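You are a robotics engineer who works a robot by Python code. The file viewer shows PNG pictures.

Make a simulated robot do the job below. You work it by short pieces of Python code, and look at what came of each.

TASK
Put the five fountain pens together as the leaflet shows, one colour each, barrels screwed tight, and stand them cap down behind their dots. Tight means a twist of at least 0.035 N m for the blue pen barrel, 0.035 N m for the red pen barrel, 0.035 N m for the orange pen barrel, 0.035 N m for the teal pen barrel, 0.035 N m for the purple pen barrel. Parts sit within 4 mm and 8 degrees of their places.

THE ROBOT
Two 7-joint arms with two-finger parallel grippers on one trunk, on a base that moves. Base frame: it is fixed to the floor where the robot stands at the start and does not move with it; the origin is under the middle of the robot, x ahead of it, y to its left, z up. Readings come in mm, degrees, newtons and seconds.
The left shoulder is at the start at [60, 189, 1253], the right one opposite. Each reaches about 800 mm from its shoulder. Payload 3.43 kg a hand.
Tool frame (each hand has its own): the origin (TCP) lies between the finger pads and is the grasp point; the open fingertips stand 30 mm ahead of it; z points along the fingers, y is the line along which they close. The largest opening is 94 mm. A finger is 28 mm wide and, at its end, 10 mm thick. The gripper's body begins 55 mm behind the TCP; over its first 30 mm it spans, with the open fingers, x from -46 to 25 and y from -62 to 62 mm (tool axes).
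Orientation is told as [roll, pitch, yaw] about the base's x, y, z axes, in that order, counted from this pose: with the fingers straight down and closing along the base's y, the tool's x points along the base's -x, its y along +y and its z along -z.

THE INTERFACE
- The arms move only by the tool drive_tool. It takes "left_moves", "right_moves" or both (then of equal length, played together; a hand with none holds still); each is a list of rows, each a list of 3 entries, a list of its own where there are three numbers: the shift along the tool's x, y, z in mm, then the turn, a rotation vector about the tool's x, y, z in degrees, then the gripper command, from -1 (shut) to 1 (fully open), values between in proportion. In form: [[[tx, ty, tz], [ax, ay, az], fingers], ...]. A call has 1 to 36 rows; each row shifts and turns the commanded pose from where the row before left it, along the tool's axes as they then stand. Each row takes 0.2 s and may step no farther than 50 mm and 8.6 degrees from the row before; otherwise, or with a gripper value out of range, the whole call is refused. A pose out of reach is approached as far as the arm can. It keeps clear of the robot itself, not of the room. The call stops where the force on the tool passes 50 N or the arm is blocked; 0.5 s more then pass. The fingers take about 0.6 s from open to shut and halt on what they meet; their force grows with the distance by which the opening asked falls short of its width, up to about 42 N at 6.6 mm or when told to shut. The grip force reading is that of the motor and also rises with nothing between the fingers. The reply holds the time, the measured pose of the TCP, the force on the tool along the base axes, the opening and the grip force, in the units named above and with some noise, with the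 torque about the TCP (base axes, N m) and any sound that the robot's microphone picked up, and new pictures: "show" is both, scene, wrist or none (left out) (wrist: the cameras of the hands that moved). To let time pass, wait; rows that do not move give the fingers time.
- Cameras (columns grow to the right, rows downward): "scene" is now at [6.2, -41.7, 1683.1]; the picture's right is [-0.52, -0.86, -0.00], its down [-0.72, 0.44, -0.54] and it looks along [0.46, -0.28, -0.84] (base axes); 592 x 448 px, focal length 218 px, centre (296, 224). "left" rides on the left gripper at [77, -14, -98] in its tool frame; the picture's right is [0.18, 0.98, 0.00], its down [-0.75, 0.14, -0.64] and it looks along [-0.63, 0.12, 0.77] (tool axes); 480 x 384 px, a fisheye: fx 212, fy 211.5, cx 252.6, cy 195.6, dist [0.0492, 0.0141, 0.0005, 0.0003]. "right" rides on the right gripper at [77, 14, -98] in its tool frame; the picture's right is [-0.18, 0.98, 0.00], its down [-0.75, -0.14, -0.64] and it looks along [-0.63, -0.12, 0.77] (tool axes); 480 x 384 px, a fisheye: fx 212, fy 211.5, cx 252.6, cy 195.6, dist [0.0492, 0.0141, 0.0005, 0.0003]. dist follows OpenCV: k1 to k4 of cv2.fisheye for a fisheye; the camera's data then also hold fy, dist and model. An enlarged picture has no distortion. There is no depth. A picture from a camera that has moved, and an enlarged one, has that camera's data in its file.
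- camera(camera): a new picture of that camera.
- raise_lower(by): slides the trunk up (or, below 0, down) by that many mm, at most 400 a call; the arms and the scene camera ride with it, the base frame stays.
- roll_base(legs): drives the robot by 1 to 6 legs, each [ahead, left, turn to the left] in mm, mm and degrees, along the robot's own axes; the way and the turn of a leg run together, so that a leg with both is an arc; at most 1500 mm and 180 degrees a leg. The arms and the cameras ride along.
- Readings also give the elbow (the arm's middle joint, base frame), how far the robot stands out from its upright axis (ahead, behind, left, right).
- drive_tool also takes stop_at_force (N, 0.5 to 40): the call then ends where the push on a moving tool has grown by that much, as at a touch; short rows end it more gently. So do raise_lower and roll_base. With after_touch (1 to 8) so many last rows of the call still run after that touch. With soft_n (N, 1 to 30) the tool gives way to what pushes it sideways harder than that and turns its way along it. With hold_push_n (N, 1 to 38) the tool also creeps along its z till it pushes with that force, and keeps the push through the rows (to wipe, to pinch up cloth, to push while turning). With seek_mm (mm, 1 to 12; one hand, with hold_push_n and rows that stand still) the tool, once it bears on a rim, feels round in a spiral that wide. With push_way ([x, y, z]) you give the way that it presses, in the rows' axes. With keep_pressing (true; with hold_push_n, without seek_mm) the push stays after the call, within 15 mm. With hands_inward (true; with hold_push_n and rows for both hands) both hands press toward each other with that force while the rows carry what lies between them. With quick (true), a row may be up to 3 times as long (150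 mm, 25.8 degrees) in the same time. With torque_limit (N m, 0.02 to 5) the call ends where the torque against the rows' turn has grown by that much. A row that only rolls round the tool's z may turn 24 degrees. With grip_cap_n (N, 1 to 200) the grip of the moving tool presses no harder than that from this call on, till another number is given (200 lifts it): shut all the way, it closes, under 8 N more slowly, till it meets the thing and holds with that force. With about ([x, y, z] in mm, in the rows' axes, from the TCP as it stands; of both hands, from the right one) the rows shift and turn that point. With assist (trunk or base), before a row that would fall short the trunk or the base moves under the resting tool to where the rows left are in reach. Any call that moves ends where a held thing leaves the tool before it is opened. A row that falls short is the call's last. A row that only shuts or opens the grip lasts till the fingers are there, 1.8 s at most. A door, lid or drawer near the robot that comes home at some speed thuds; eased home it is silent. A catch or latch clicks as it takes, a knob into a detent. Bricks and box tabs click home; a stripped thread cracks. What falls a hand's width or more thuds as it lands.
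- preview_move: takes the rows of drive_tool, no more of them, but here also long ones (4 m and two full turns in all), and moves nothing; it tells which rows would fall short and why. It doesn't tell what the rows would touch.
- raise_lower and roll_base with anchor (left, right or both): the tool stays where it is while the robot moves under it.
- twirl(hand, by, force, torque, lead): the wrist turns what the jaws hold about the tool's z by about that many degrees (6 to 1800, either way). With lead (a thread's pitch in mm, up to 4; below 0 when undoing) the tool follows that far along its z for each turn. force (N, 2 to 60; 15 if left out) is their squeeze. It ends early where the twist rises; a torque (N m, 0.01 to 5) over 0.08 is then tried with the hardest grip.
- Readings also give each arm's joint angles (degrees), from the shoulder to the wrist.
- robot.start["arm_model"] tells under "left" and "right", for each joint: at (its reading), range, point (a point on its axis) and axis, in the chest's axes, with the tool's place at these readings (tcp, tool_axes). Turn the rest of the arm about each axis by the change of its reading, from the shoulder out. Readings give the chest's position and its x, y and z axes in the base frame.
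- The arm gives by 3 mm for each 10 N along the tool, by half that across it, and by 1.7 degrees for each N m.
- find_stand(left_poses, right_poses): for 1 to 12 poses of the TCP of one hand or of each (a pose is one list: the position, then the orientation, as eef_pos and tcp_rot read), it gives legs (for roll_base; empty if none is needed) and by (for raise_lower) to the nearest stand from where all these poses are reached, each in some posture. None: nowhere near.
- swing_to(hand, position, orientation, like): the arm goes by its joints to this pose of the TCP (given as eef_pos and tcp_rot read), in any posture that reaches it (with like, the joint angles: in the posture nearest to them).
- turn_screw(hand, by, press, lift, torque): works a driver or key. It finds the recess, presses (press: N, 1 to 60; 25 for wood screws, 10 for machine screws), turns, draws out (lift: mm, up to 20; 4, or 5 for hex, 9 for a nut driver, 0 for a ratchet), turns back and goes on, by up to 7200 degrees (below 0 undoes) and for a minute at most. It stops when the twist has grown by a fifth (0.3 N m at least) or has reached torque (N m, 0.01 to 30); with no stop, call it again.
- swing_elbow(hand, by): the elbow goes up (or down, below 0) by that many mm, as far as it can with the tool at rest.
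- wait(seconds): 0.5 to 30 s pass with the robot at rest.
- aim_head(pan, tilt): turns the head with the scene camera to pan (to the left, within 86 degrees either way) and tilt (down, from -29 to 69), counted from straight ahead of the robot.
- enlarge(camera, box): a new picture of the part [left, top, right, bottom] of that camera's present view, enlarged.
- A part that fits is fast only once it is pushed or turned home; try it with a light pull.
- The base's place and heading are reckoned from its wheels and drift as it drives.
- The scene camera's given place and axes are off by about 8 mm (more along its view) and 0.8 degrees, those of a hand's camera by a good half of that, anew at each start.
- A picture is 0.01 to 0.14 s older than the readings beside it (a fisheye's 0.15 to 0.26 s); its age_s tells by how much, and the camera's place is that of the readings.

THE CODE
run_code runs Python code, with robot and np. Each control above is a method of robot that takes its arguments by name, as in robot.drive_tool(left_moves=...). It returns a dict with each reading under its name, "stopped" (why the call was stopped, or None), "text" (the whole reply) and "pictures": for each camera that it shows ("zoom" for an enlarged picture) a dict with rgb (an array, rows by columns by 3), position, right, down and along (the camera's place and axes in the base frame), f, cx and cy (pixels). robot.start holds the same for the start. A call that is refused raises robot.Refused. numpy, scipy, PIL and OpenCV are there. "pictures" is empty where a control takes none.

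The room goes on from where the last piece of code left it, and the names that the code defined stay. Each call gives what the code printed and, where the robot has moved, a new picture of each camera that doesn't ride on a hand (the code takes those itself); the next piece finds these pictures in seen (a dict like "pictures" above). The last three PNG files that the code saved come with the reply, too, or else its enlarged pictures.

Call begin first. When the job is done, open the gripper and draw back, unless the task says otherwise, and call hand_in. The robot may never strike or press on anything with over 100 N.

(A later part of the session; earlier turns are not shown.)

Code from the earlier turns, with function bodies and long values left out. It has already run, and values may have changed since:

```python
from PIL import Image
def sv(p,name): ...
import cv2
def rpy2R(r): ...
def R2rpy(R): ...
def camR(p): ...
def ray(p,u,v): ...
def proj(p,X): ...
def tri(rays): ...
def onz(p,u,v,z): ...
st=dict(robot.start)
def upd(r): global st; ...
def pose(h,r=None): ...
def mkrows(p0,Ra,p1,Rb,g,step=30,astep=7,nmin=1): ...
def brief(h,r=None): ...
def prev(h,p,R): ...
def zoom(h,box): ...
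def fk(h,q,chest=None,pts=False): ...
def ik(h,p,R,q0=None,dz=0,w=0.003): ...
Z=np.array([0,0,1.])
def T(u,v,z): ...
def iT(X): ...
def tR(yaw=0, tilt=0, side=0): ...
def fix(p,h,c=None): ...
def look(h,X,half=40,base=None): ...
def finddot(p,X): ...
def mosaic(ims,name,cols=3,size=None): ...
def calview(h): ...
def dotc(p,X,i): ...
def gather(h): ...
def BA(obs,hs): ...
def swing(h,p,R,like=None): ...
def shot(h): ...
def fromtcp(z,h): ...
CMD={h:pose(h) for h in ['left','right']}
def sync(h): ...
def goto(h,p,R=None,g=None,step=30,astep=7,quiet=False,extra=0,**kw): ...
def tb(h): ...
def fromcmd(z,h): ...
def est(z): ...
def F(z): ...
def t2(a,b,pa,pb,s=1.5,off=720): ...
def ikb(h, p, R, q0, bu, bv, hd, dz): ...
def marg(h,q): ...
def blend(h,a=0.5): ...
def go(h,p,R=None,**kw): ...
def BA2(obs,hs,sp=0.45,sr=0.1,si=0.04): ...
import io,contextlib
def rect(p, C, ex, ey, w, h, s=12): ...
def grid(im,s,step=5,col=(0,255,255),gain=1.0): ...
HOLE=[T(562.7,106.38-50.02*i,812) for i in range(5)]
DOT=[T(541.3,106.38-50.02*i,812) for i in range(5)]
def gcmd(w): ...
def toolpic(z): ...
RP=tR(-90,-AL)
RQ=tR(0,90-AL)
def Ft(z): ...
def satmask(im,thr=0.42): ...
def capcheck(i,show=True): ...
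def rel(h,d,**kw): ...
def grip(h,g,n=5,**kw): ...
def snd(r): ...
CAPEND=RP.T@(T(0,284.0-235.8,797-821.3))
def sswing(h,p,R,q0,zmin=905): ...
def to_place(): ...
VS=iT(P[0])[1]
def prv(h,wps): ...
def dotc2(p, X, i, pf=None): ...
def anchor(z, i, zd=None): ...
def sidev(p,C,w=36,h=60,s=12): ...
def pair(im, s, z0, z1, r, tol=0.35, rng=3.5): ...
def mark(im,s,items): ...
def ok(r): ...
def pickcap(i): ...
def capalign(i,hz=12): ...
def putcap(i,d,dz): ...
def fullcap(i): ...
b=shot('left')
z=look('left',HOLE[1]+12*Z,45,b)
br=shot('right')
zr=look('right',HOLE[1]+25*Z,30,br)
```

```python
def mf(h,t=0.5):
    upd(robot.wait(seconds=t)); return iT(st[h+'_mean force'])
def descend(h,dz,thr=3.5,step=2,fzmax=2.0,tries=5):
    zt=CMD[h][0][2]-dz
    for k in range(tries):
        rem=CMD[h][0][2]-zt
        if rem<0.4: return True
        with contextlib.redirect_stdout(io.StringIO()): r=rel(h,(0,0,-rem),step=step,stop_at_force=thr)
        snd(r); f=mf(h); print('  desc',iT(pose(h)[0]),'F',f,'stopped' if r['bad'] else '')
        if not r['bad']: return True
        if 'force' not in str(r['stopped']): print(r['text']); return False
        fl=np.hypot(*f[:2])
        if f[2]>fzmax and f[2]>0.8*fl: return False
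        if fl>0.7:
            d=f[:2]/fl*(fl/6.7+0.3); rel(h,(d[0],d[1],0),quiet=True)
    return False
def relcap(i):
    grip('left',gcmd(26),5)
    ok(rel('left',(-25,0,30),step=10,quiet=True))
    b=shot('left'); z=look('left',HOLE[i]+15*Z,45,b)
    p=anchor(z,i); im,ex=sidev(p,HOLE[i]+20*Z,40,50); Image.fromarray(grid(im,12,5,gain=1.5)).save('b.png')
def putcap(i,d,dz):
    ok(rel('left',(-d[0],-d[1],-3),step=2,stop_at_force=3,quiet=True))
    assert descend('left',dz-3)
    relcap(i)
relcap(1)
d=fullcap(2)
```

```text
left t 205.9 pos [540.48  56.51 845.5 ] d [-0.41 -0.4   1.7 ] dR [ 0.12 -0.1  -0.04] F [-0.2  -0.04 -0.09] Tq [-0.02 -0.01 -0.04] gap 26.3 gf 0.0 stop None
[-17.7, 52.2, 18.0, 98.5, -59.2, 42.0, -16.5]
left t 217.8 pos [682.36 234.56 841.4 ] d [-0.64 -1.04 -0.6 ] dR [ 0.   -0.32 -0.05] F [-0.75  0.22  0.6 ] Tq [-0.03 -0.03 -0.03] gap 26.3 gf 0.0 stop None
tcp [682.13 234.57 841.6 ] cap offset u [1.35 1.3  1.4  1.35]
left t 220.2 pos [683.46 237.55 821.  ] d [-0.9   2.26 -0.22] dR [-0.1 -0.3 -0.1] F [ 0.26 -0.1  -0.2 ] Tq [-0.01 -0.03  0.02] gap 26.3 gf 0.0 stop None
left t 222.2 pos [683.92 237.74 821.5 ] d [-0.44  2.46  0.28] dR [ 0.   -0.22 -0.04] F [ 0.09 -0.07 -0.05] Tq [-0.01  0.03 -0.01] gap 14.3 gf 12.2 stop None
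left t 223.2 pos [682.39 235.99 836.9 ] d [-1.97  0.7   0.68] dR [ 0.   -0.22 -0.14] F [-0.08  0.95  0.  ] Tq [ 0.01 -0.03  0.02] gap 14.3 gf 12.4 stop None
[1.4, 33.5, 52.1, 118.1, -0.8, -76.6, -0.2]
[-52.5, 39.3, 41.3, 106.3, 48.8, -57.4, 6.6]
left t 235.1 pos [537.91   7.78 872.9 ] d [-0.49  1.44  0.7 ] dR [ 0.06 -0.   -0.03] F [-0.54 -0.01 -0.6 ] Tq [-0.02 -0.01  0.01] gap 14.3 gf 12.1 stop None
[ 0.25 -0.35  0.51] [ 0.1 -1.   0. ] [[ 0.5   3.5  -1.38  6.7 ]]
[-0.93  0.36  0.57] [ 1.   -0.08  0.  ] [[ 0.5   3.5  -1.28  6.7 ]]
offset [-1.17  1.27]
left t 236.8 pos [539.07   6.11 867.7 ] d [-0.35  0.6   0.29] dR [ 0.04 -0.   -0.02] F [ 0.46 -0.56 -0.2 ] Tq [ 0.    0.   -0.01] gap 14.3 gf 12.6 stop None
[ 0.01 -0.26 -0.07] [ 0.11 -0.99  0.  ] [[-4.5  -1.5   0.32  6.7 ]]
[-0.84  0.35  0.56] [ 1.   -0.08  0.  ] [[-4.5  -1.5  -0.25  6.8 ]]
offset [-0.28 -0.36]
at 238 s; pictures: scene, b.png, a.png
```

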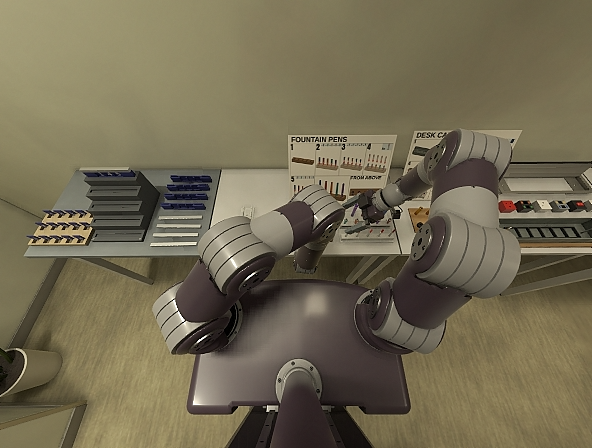

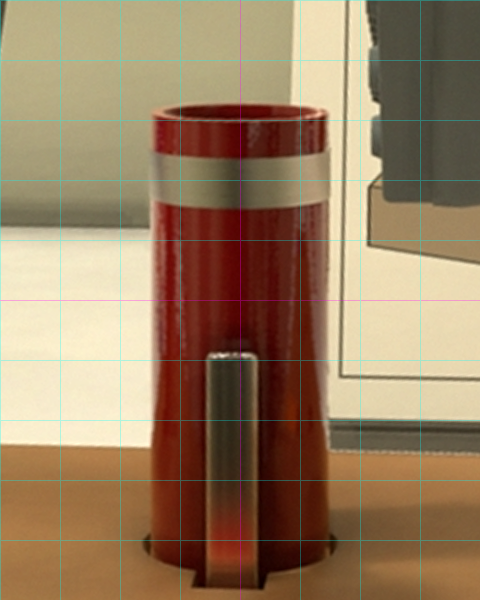

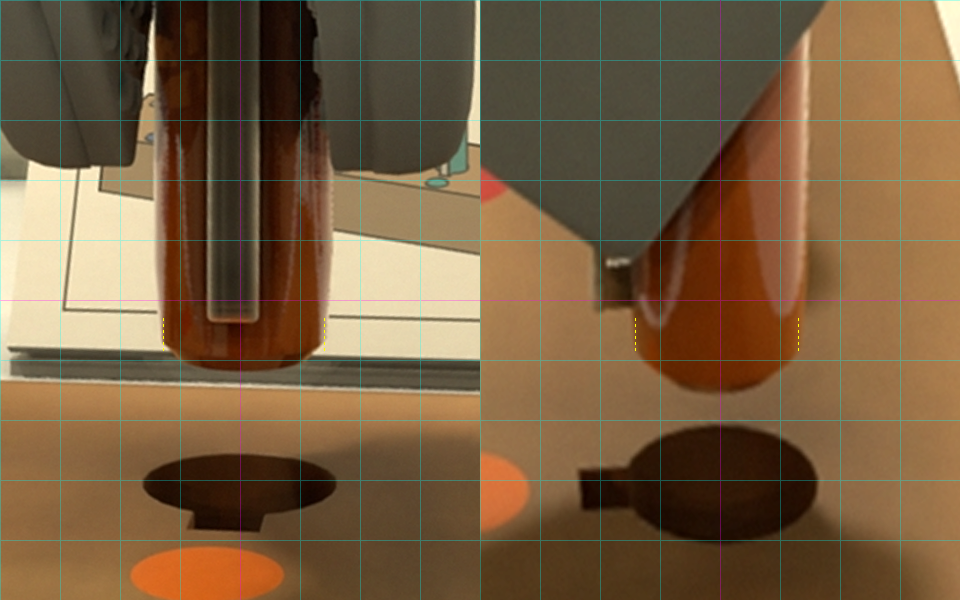

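```python
putcap(2,d,23.5)
d=fullcap(3)
```

```text
desc [540.32   7.52 845.3 ] F [ 0.25 -0.14  0.2 ] 
left t 242.9 pos [541.23   5.41 844.6 ] d [ 1.52 -0.46  0.69] dR [ 0.1   0.2  -0.04] F [0.01 0.18 0.04] Tq [ 0.02 -0.04 -0.02] gap 26.2 gf 0.3 stop None
[-17.4, 50.0, 23.2, 94.6, -58.6, 42.1, -17.6]
left t 254.2 pos [563.83 235.27 842.6 ] d [ 0.83 -0.33  0.6 ] dR [-0.3  -0.08 -0.17] F [-0.2   0.46  0.4 ] Tq [-0.01 -0.    0.  ] gap 26.2 gf 0.1 stop None
tcp [563.7  235.32 843.  ] cap offset u [ 0.2  -0.05  0.05 -0.1 ]
left t 255.9 pos [563.75 236.21 823.3 ] d [0.28 0.71 1.72] dR [-0.21  0.02 -0.06] F [ 0.53 -0.21 -0.8 ] Tq [-0.02 -0.02 -0.02] gap 26.2 gf 0.1 stop None
left t 258.1 pos [563.91 235.85 823.3 ] d [0.44 0.35 1.72] dR [-0.01  0.02 -0.06] F [0.08 0.1  0.46] Tq [ 0.02  0.02 -0.03] gap 14.4 gf 11.9 stop None
left t 259.1 pos [564.05 236.78 837.7 ] d [0.58 1.28 1.12] dR [-0.01  0.02 -0.06] F [ 0.79 -0.31  0.  ] Tq [-0.01 -0.02 -0.01] gap 14.4 gf 12.1 stop None
[0.8, 35.6, 54.1, 114.7, -0.4, -77.6, -0.3]
[-57.9, 44.9, 37.4, 97.5, 58.3, -53.1, -0.2]
left t 271.0 pos [538.01 -44.58 873.2 ] d [-0.39 -0.9   1.  ] dR [0.12 0.2  0.15] F [ 0.63 -0.71  0.9 ] Tq [0.   0.04 0.02] gap 14.4 gf 12.7 stop None
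[ 0.21 -0.9   0.22] [ 0.11 -0.99  0.  ] [[0.5  3.5  0.57 6.7 ]]
[-0.52  0.67  1.08] [ 1.   -0.08  0.  ] [[ 0.5   3.5  -0.63  6.7 ]]
offset [-0.68 -0.66]
left t 272.9 pos [537.98 -43.5  867.1 ] d [-0.98 -0.21 -0.4 ] dR [0.15 0.24 0.08] F [ 0.46  0.2  -0.3 ] Tq [ 0.01 -0.05  0.01] gap 14.4 gf 12.7 stop None
[ 0.23 -0.65  0.41] [ 0.11 -0.99  0.  ] [[-4.5  -1.5  -0.43  6.7 ]]
[-0.53  0.69  1.11] [ 1.   -0.08  0.  ] [[-4.5  -1.5  -0.98  7.  ]]
offset [-0.95  0.32]
at 274 s; pictures: scene, b.png, a.png
```

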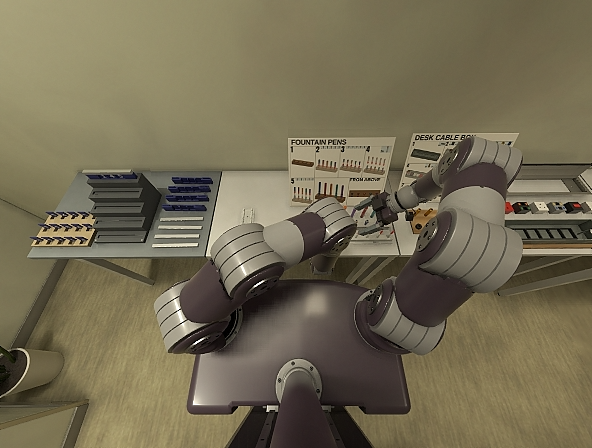

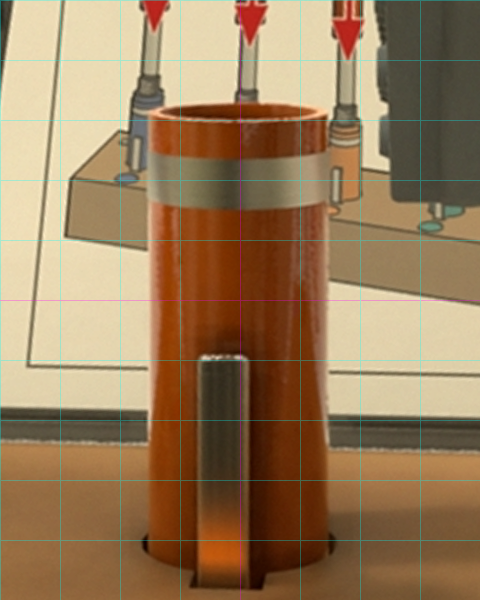

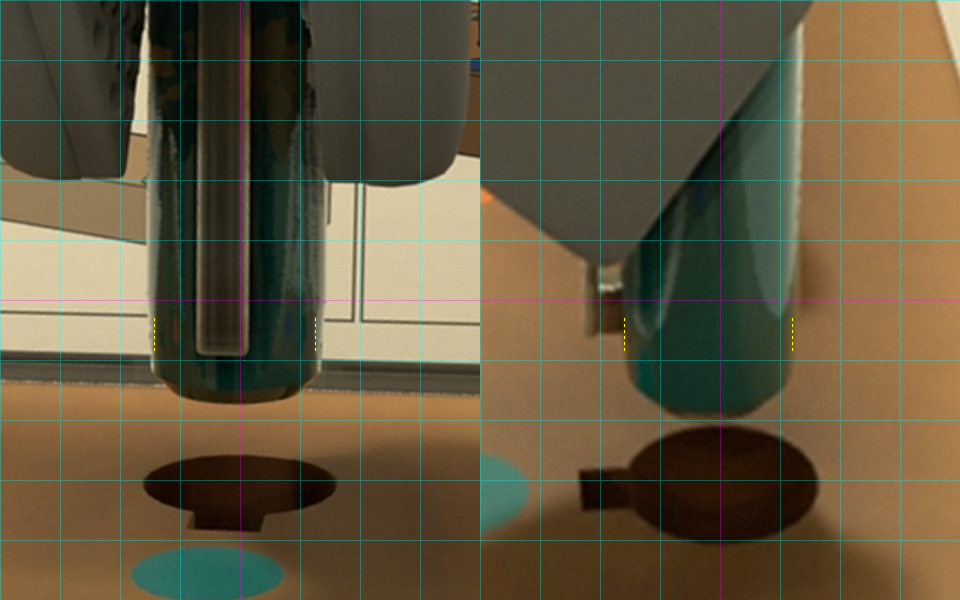

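```python
putcap(3,d*0.7,22.5)
d=fullcap(4)
```

```text
desc [537.99 -43.28 845.1 ] F [0.33 0.24 0.24] 
left t 279.1 pos [537.86 -43.23 845.2 ] d [-1.77  0.29  0.2 ] dR [0.21 0.34 0.16] F [-0.08  0.05  0.09] Tq [-0.01 -0.02  0.  ] gap 26.3 gf 0.0 stop None
[-17.4, 50.2, 24.9, 93.2, -59.2, 41.6, -17.2]
left t 291.3 pos [604.34 234.81 841.3 ] d [ 1.34 -0.79 -0.7 ] dR [-0.   -0.16 -0.13] F [-0.14 -0.93  0.2 ] Tq [ 0.04 -0.    0.01] gap 26.3 gf 0.2 stop None
tcp [604.44 234.85 841.2 ] cap offset u [-0.8  -0.95 -0.85 -0.9 ]
!! ["stopped in row 3 (left hand): the force on the tool changed by as much as was asked; the commanded pose now lies on the row's line, as far along as the tool got"]
left t 293.4 pos [604.1  236.13 821.9 ] d [0. 0. 0.] dR [0. 0. 0.] F [-0.16  0.37  0.  ] Tq [-0.01  0.01  0.02] gap 26.3 gf 0.1 stop stopped in row 3 (left hand): the force on the tool changed by as much as was asked; the commanded pose now lies on the row's line, as far along as the tool got
Traceback (most recent call last):
  File "code44", line 3, in <module>
    d=fullcap(4)
  File "code40", line 10, in fullcap
    pickcap(i); d=capalign(i,12)
    ~~~~~~~^^^
  File "code38", line 13, in pickcap
    ok(rel('left',(du+0.2,0,-20.6),step=7,stop_at_force=4))
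    ~~^^^^^^^^^^^^^^^^^^^^^^^^^^^^^^^^^^^^^^^^^^^^^^^^^^^^^
  File "code38", line 3, in ok
    assert not r['bad']; return r
           ^^^^^^^^^^^^
AssertionError
at 293 s; pictures: scene, b.png
```

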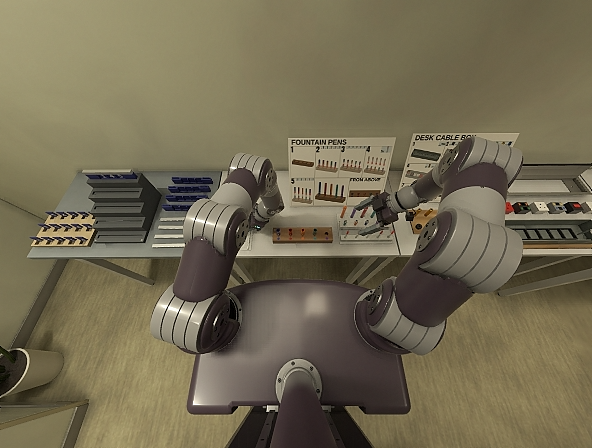

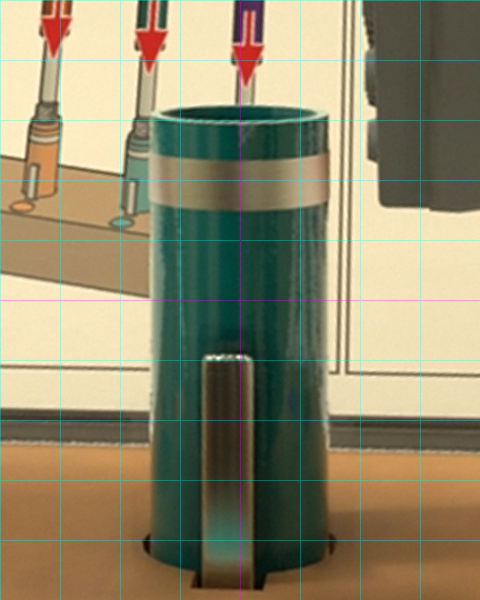

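```python
print(mf('left'))
du,tc=capcheck(4,True)
```

```text
[-0.31  0.74  0.97]
tcp [604.   235.86 821.6 ] cap offset u [0.4  0.3  0.3  0.15]
at 294 s; pictures: scene, a.png
```

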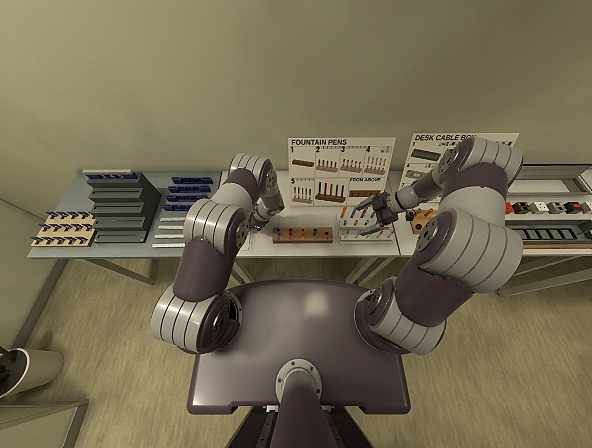

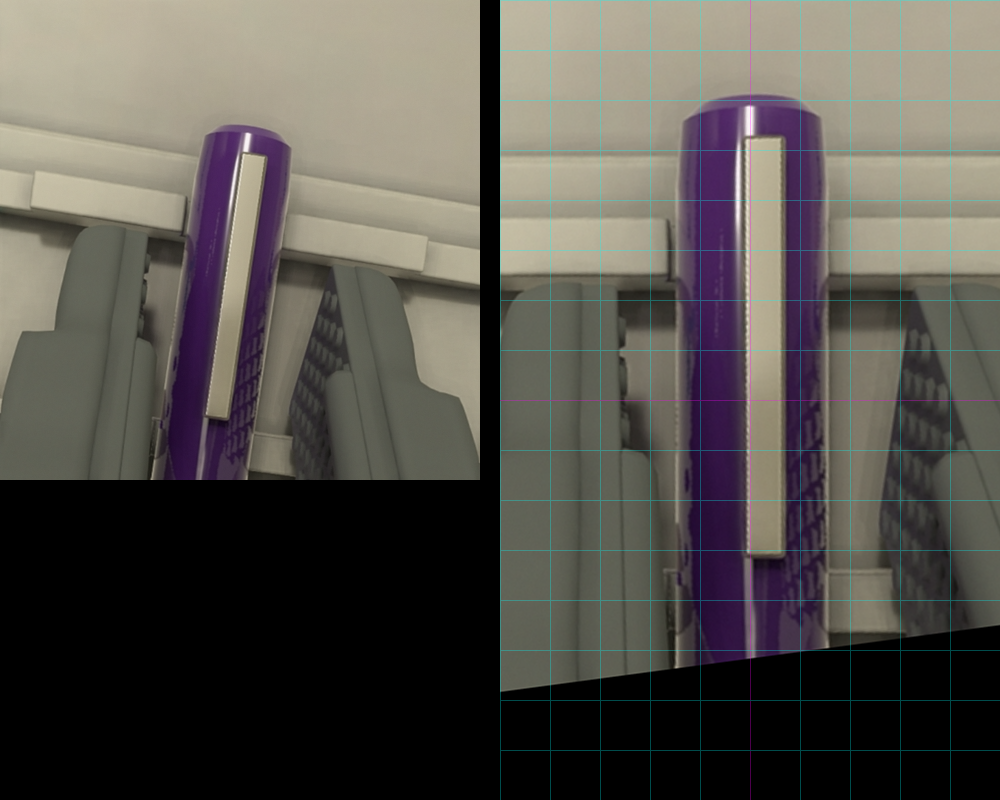

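```python
i=4
ok(rel('left',(0.2,0.8,0.7)))
r=grip('left',-1,5,grip_cap_n=15); assert 13.5<st['left_finger_gap']<15.3
ok(rel('left',(0,0,15),step=5,stop_at_force=5))
ok(go('left',T(570,230,900),RP,quiet=True))
ok(go('left',T(550,VS,950),tR(0,0),quiet=True))
ok(go('left',T(550,VS,925),RQ,quiet=True)); print(st['left_joint angles'])
hv=iT(HOLE[i])[1]
ok(go('right',T(555,min(-120,hv-160),965),tR(90,36),quiet=True))
ok(go('left',HOLE[i]+60*Z-RQ@CAPEND,RQ,quiet=True)); print(st['left_joint angles'])
ok(go('left',HOLE[i]+12*Z-RQ@CAPEND,RQ))
d=capalign(i,12)
assert np.abs(d).max()<3.6
ok(rel('left',(-d[0]*.8,-d[1]*.8,-5),step=4,stop_at_force=3))
d=capalign(i,7)
```

```text
left t 294.9 pos [602.75 235.98 821.7 ] d [-1.55 -0.95 -0.9 ] dR [0. 0. 0.] F [-0.55 -0.24 -0.3 ] Tq [-0.03  0.01 -0.01] gap 26.3 gf 0.1 stop None
left t 297.1 pos [603.98 237.16 823.8 ] d [-0.32  0.24  1.2 ] dR [-0.2   0.16  0.02] F [ 0.23 -0.06 -0.01] Tq [-0.03 -0.    0.02] gap 14.2 gf 12.1 stop None
left t 298.2 pos [603.04 235.56 837.2 ] d [-1.26 -1.37 -0.4 ] dR [-0.2   0.08 -0.04] F [-0.93  0.14 -0.4 ] Tq [-0.02  0.04 -0.03] gap 14.2 gf 12.2 stop None
[1.3, 32.3, 59.0, 111.2, -0.7, -75.5, -0.4]
[-62.7, 47.8, 36.2, 88.5, 68.2, -50.0, -8.7]
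left t 309.7 pos [538.58 -92.49 871.1 ] d [ 0.18  1.21 -1.1 ] dR [ 0.12 -0.2  -0.15] F [-0.39  0.16 -0.6 ] Tq [0.   0.02 0.01] gap 14.3 gf 12.4 stop None
[ 0.27 -0.95  0.39] [ 0.1  -0.99  0.  ] [[0.5  3.5  0.82 6.7 ]]
[-0.57  0.36  0.53] [ 1.   -0.09  0.  ] [[0.5  3.5  3.17 6.8 ]]
offset [ 3.14 -0.5 ]
left t 311.5 pos [537.2  -93.85 866.2 ] d [ 1.26 -0.91 -0.67] dR [ 0.14 -0.04 -0.03] F [0.81 0.13 0.3 ] Tq [ 0.    0.   -0.01] gap 14.3 gf 12.4 stop None
[ 0.17 -0.17  0.41] [ 0.1  -0.99  0.  ] [[-4.5  -1.5   0.77  6.7 ]]
[-0.51  0.33  0.48] [ 1.   -0.09  0.  ] [[-4.5  -1.5   1.75  6.7 ]]
offset [ 1.7  -0.61]
at 312 s; pictures: scene, a.png
```

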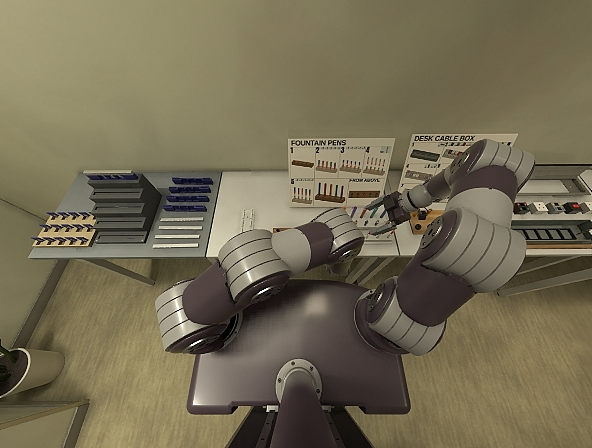

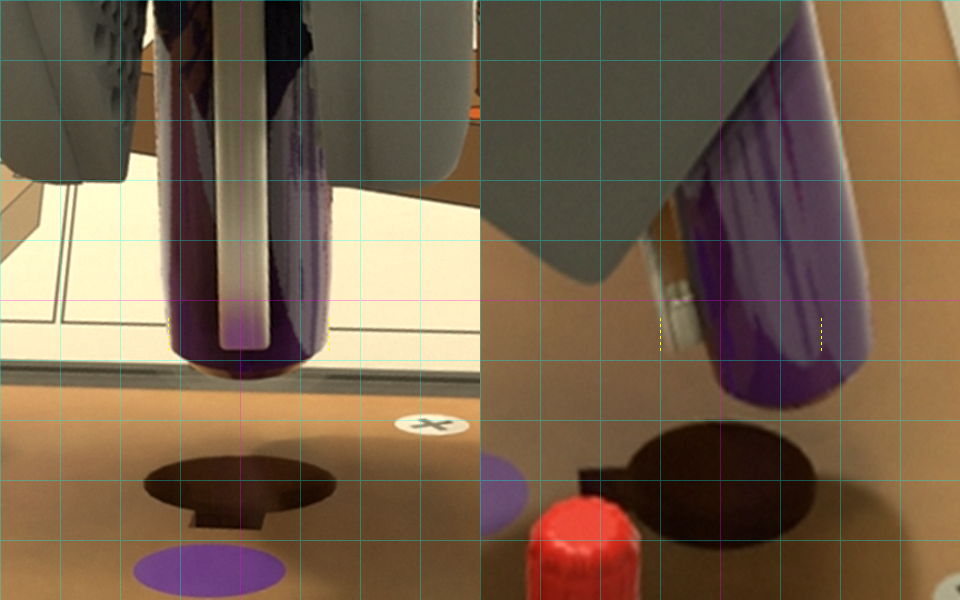

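```python
ok(rel('left',(0,0,10),step=5))
br=shot('right'); zr=look('right',HOLE[4]+35*Z,40,br)
p=anchor(zr,4); im,ex=sidev(p,HOLE[4]+45*Z,60,100,9)
print(iT(p['position']))
mosaic([grid(im,9,5,gain=1.5),br['rgb'][::-1,::-1]],'a.png')
```

```text
left t 313.2 pos [536.85 -93.79 877.9 ] d [ 0.91 -0.85  1.03] dR [0.08 0.06 0.29] F [-0.21  1.   -0.3 ] Tq [-0.    0.01  0.  ] gap 14.3 gf 12.4 stop None
[ 538.25 -374.72 1000.02]
at 314 s; pictures: scene, a.png
```

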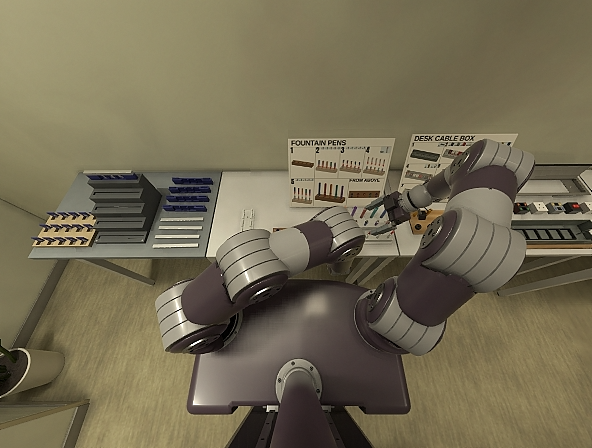

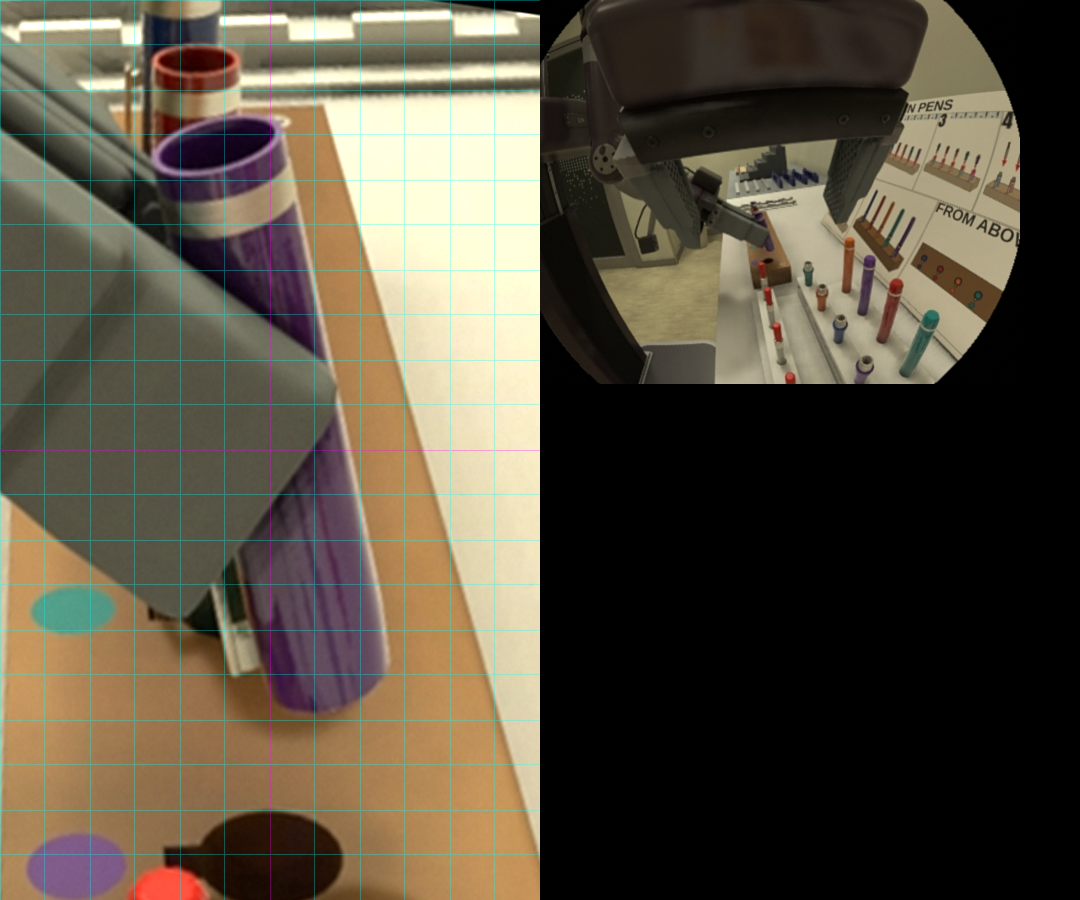

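```python
RQ2=tR(0,41.2); CE2=RQ.T@T(32.7,0,-47.6); print(iT(RQ2@CE2))
ok(go('left',HOLE[4]+16*Z-RQ2@CE2,RQ2,astep=3))
ok(go('left',HOLE[4]+8*Z-RQ2@CE2,RQ2,step=4))
d=capalign(4,8)
br=shot('right'); zr=look('right',HOLE[4]+35*Z,40,br)
p=anchor(zr,4); im,ex=sidev(p,HOLE[4]+35*Z,60,100,9)
Image.fromarray(grid(im,9,5,gain=1.5)).save('b.png')
```

```text
[ 22.27  -0.   -53.28]
left t 315.0 pos [541.96 -96.04 881.1 ] d [ 1.54 -2.34 -0.18] dR [0.15 0.1  0.22] F [ 0.98 -0.01  0.1 ] Tq [ 0.03  0.   -0.02] gap 14.3 gf 12.1 stop None
left t 315.7 pos [540.82 -94.9  872.9 ] d [ 0.39 -1.2  -0.38] dR [0.08 0.1  0.36] F [ 1.09  0.25 -0.4 ] Tq [-0.02  0.01  0.  ] gap 14.3 gf 12.3 stop None
[0.1  0.15 0.2 ] [ 0.12 -0.99  0.  ] [[-3.5  -0.5   0.37  7.  ]]
[-0.53  0.32  0.47] [ 1.   -0.09  0.  ] [[-3.5  -0.5   0.82  6.95]]
offset [ 0.8  -0.28]
at 317 s; pictures: scene, a.png, b.png
```

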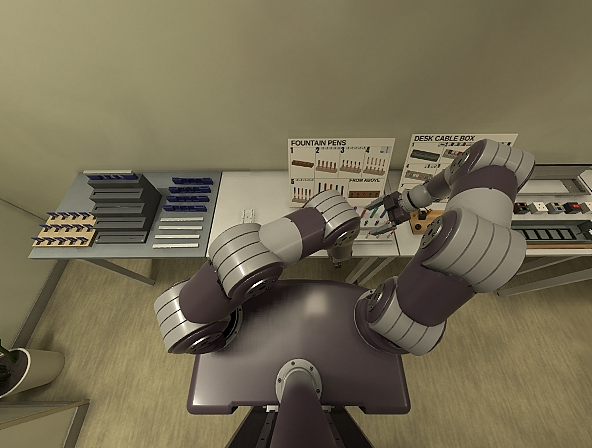

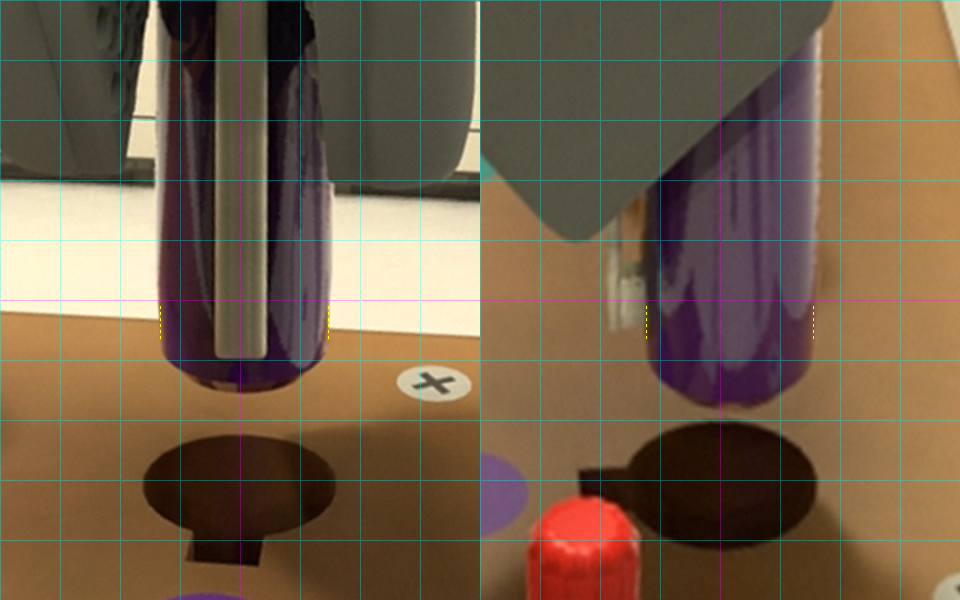

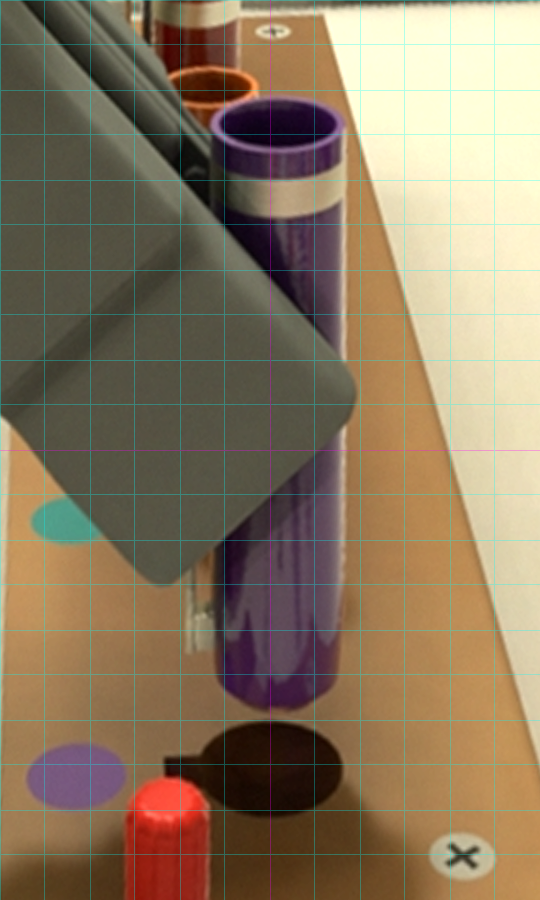

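```python
E=CMD['left'][0]+CMD['left'][1]@CE2
RQ3=tR(-5,41.2)
ok(goto('left',E+T(-0.6,-0.1,-2)-RQ3@CE2,RQ3,astep=2))
d=capalign(4,6)
```

```text
left t 318.1 pos [540.48 -91.34 871.  ] d [ 0.48  0.81 -0.16] dR [ 0.01  0.1  -0.01] F [-0.26  0.1  -0.2 ] Tq [ 0.   -0.03 -0.01] gap 14.3 gf 12.0 stop None
[ 0.21 -0.96  0.3 ] [ 0.02 -1.    0.  ] [[-5.5  -2.5   0.17  6.95]]
[-0.51  0.33  0.48] [ 1.   -0.09  0.  ] [[-5.5  -2.5  -0.55  7.  ]]
offset [-0.57 -0.19]
at 319 s; pictures: scene, a.png
```

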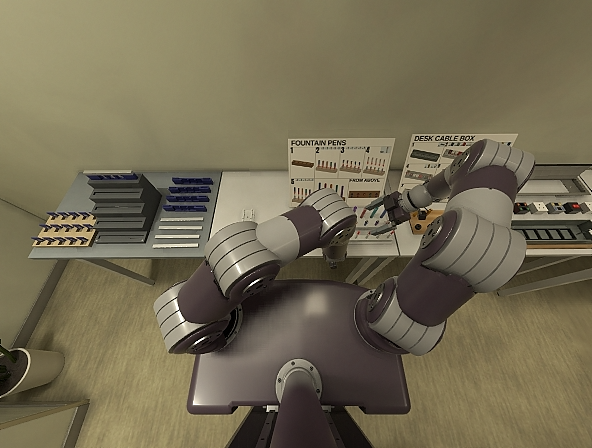

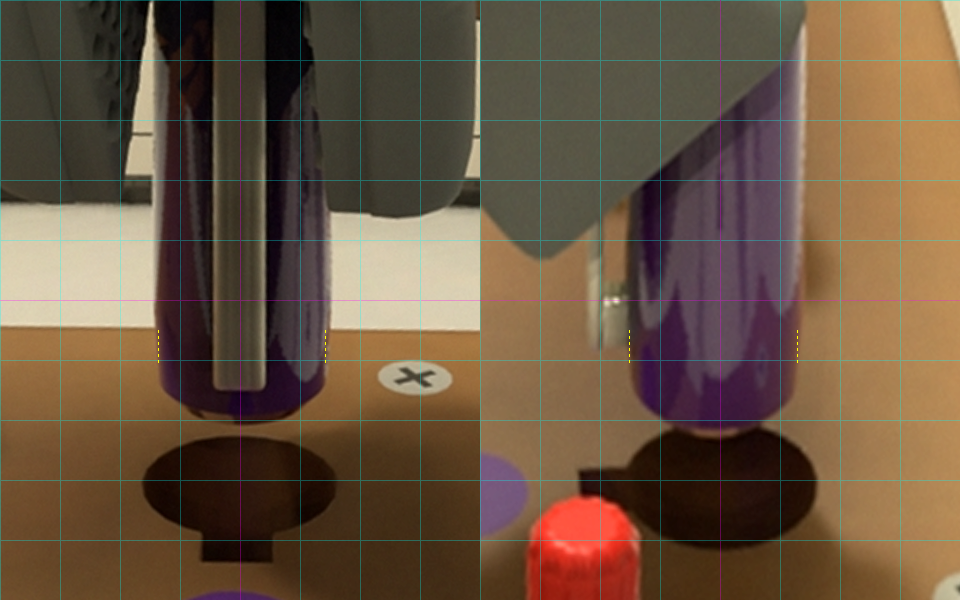

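```python
putcap(4,(-0.6,-0.3),23)
c=iT(CMD['left'][0])
ok(go('left',T(c[0],c[1],925),RQ,quiet=True))
ok(go('left',T(530,VS,925),RQ,quiet=True))
ok(go('right',T(520,-265,985),tR(0,0)))
print(st['right_joint angles'])
TV=[]
for p,a in [((520,-265,960),(0,0)),((520,-200,950),(0,0)),((520,-330,950),(0,0))]:
    ok(go('right',T(*p),tR(*a),quiet=True)); b=shot('right'); z=look('right',T(590,-262,830),110,b); TV.append((b,z))
mosaic([b for b,z in TV]+[z for b,z in TV],'a.png',3)
```

```text
desc [541.24 -91.34 861.5 ] F [0.   0.45 0.36] stopped
  desc [541.49 -92.43 848.4 ] F [0.1  0.29 0.27] 
left t 325.3 pos [541.23 -92.33 848.3 ] d [ 0.12 -1.04  0.14] dR [ 0.05 -0.31 -0.13] F [-0.13  0.04  0.02] Tq [ 0.   -0.01 -0.01] gap 26.0 gf 0.1 stop None
right t 333.9 pos [ 517.96 -264.73  985.1 ] d [-2.04  0.27  0.1 ] dR [-0.1  -0.    0.09] F [ 0.97 -0.23  0.6 ] Tq [0.01 0.03 0.01] gap 94.4 gf 0.0 stop None
[19.0, 22.0, 29.5, 109.9, 0.0, 18.5, -19.4]
at 339 s; pictures: scene, b.png, a.png
```

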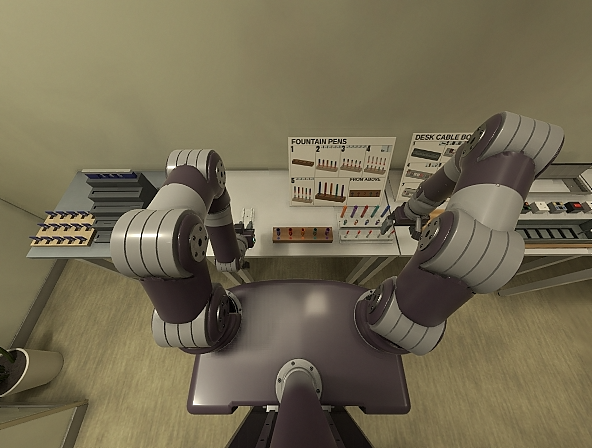

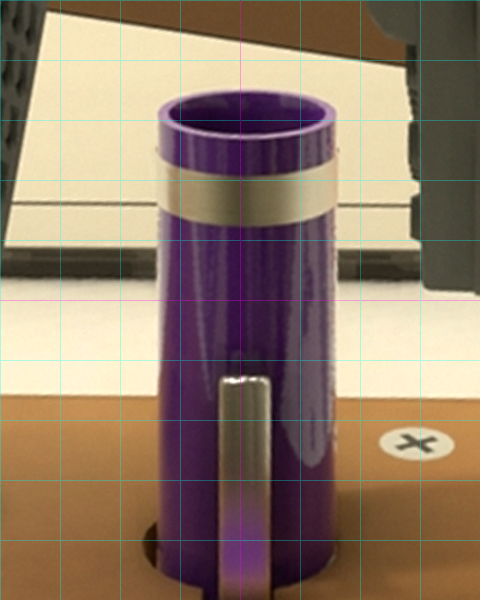

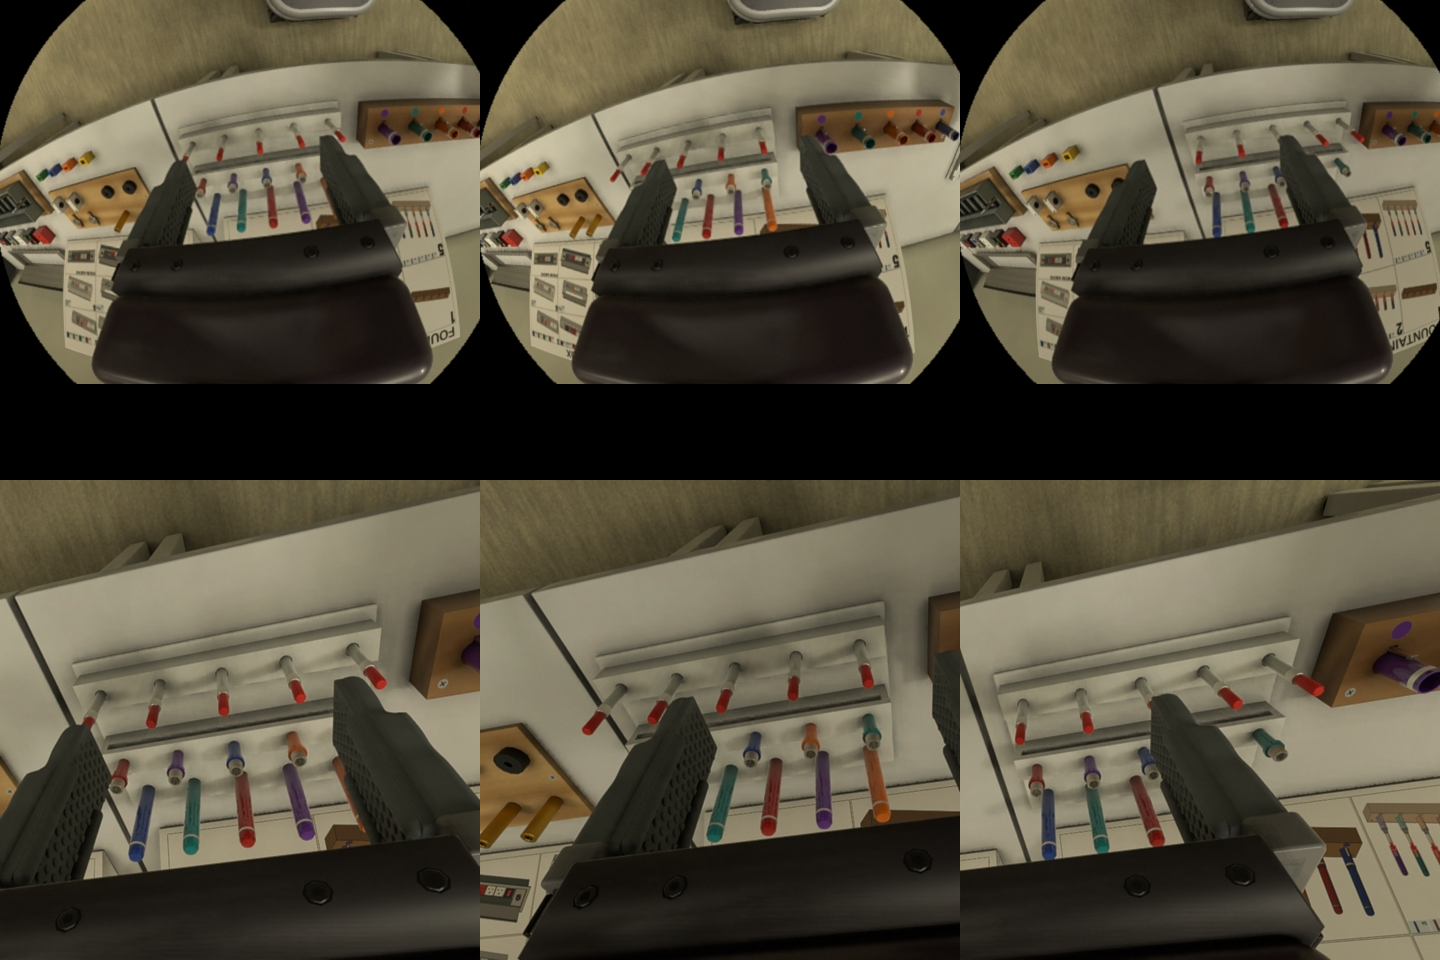

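```python
ok(go('right',T(480,-380,1000),tR(0,0),quiet=True))
okk=prv('left',[(T(530,VS,1000),tR(0,50)),(T(540,0,1010),tR(-15,50))])
if okk:
    ok(go('left',T(530,VS,1000),tR(0,50),quiet=True)); ok(go('left',T(540,0,1010),tR(-15,50)))
    b=shot('left'); 
    zs=[look('left',T(760,v,zz),hh,b) for v,zz,hh in [(-95,975,34),(-200,975,32),(-305,975,30),(10,850,34)]]
    zs+=[look('left',T(720,-130,850),42,b)]
    mosaic([z['rgb'][::-1,::-1] for z in zs]+[b['rgb'][::-1,::-1]],'a.png',3)
```

```text
7 every row is in reach
left t 342.8 pos [ 538.41    3.1  1013.  ] d [-1.59  3.1   3.  ] dR [-0.08 -0.29  0.19] F [-0.55 -0.24  0.4 ] Tq [ 0.02  0.01 -0.01] gap 26.0 gf 0.2 stop None
at 343 s; pictures: scene, a.png
```

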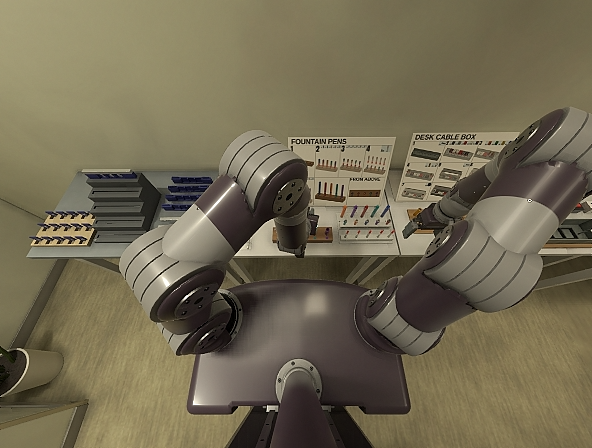

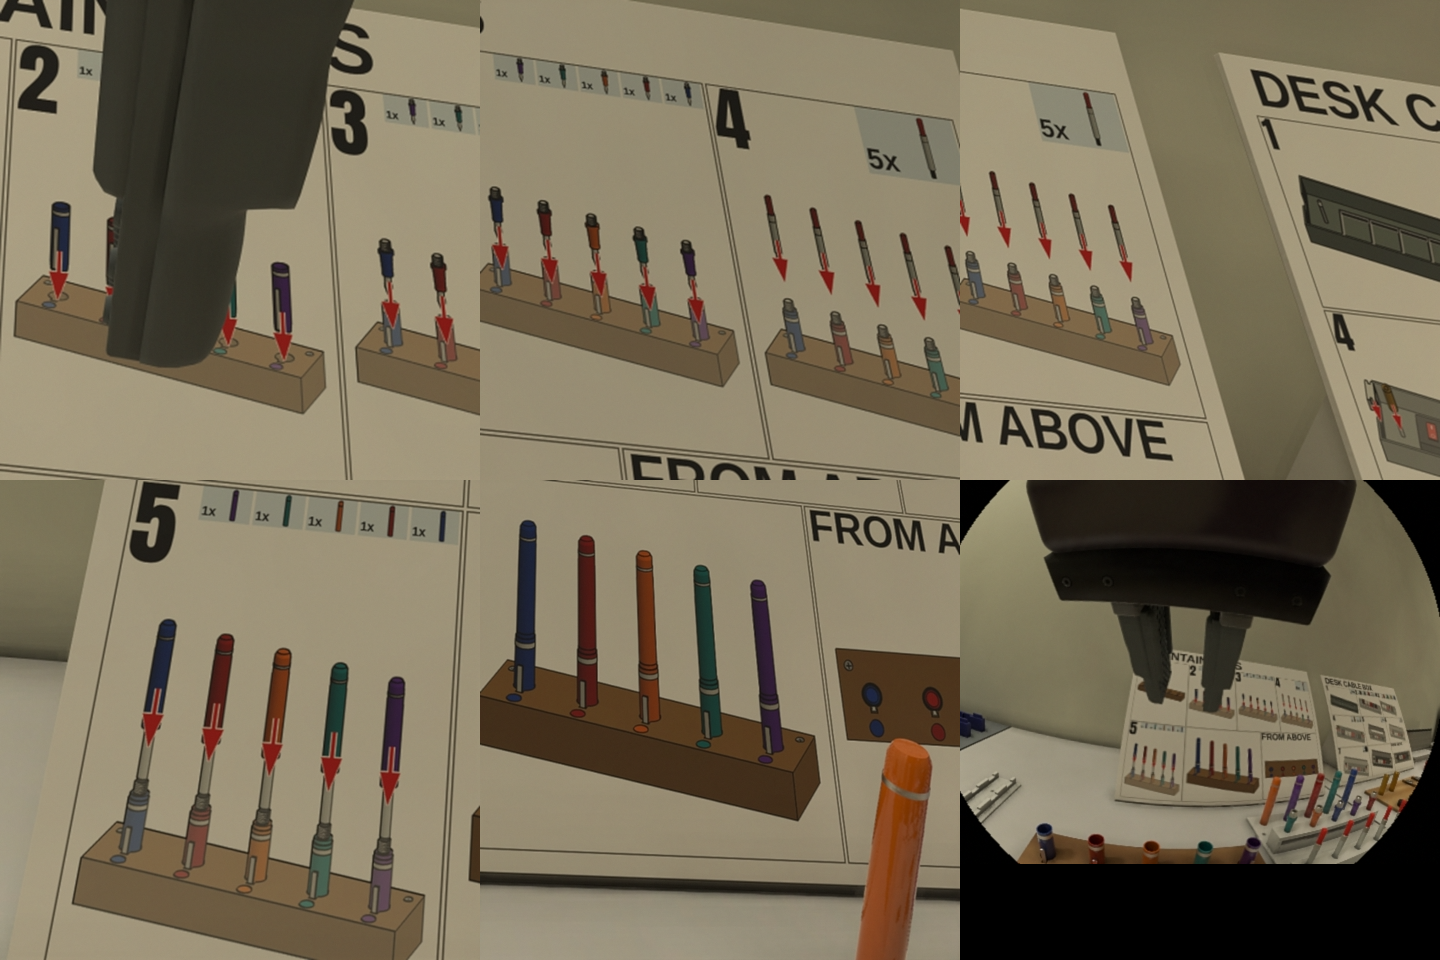

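```python
ok(go('left',T(560,-30,935),tR(-60,42),g=1)); print(st['left_joint angles'])
bL=shot('left'); zL=look('left',T(590,-215,830),55,bL); zLd=look('left',DOT[4],25,bL)
ok(go('right',T(530,-300,960),tR(0,0),quiet=True))
bR=shot('right'); zR=look('right',T(590,-215,830),55,bR); zRd=look('right',DOT[4],25,bR)
up=lambda z,k=1.5: cv2.resize(z['rgb'],None,fx=k,fy=k,interpolation=cv2.INTER_CUBIC)
mosaic([up(zL),up(zR)],'a.png'); mosaic([bL,bR],'b.png')
```

```text
left t 345.1 pos [558.76 -30.59 936.2 ] d [-1.24 -0.59  1.2 ] dR [-0.22  0.39 -0.41] F [-0.29 -0.34  0.8 ] Tq [-0.01 -0.01 -0.01] gap 94.0 gf 0.0 stop None
[-24.9, 34.4, 38.2, 102.9, -38.6, -38.4, 4.6]
at 347 s; pictures: scene, a.png, b.png
```

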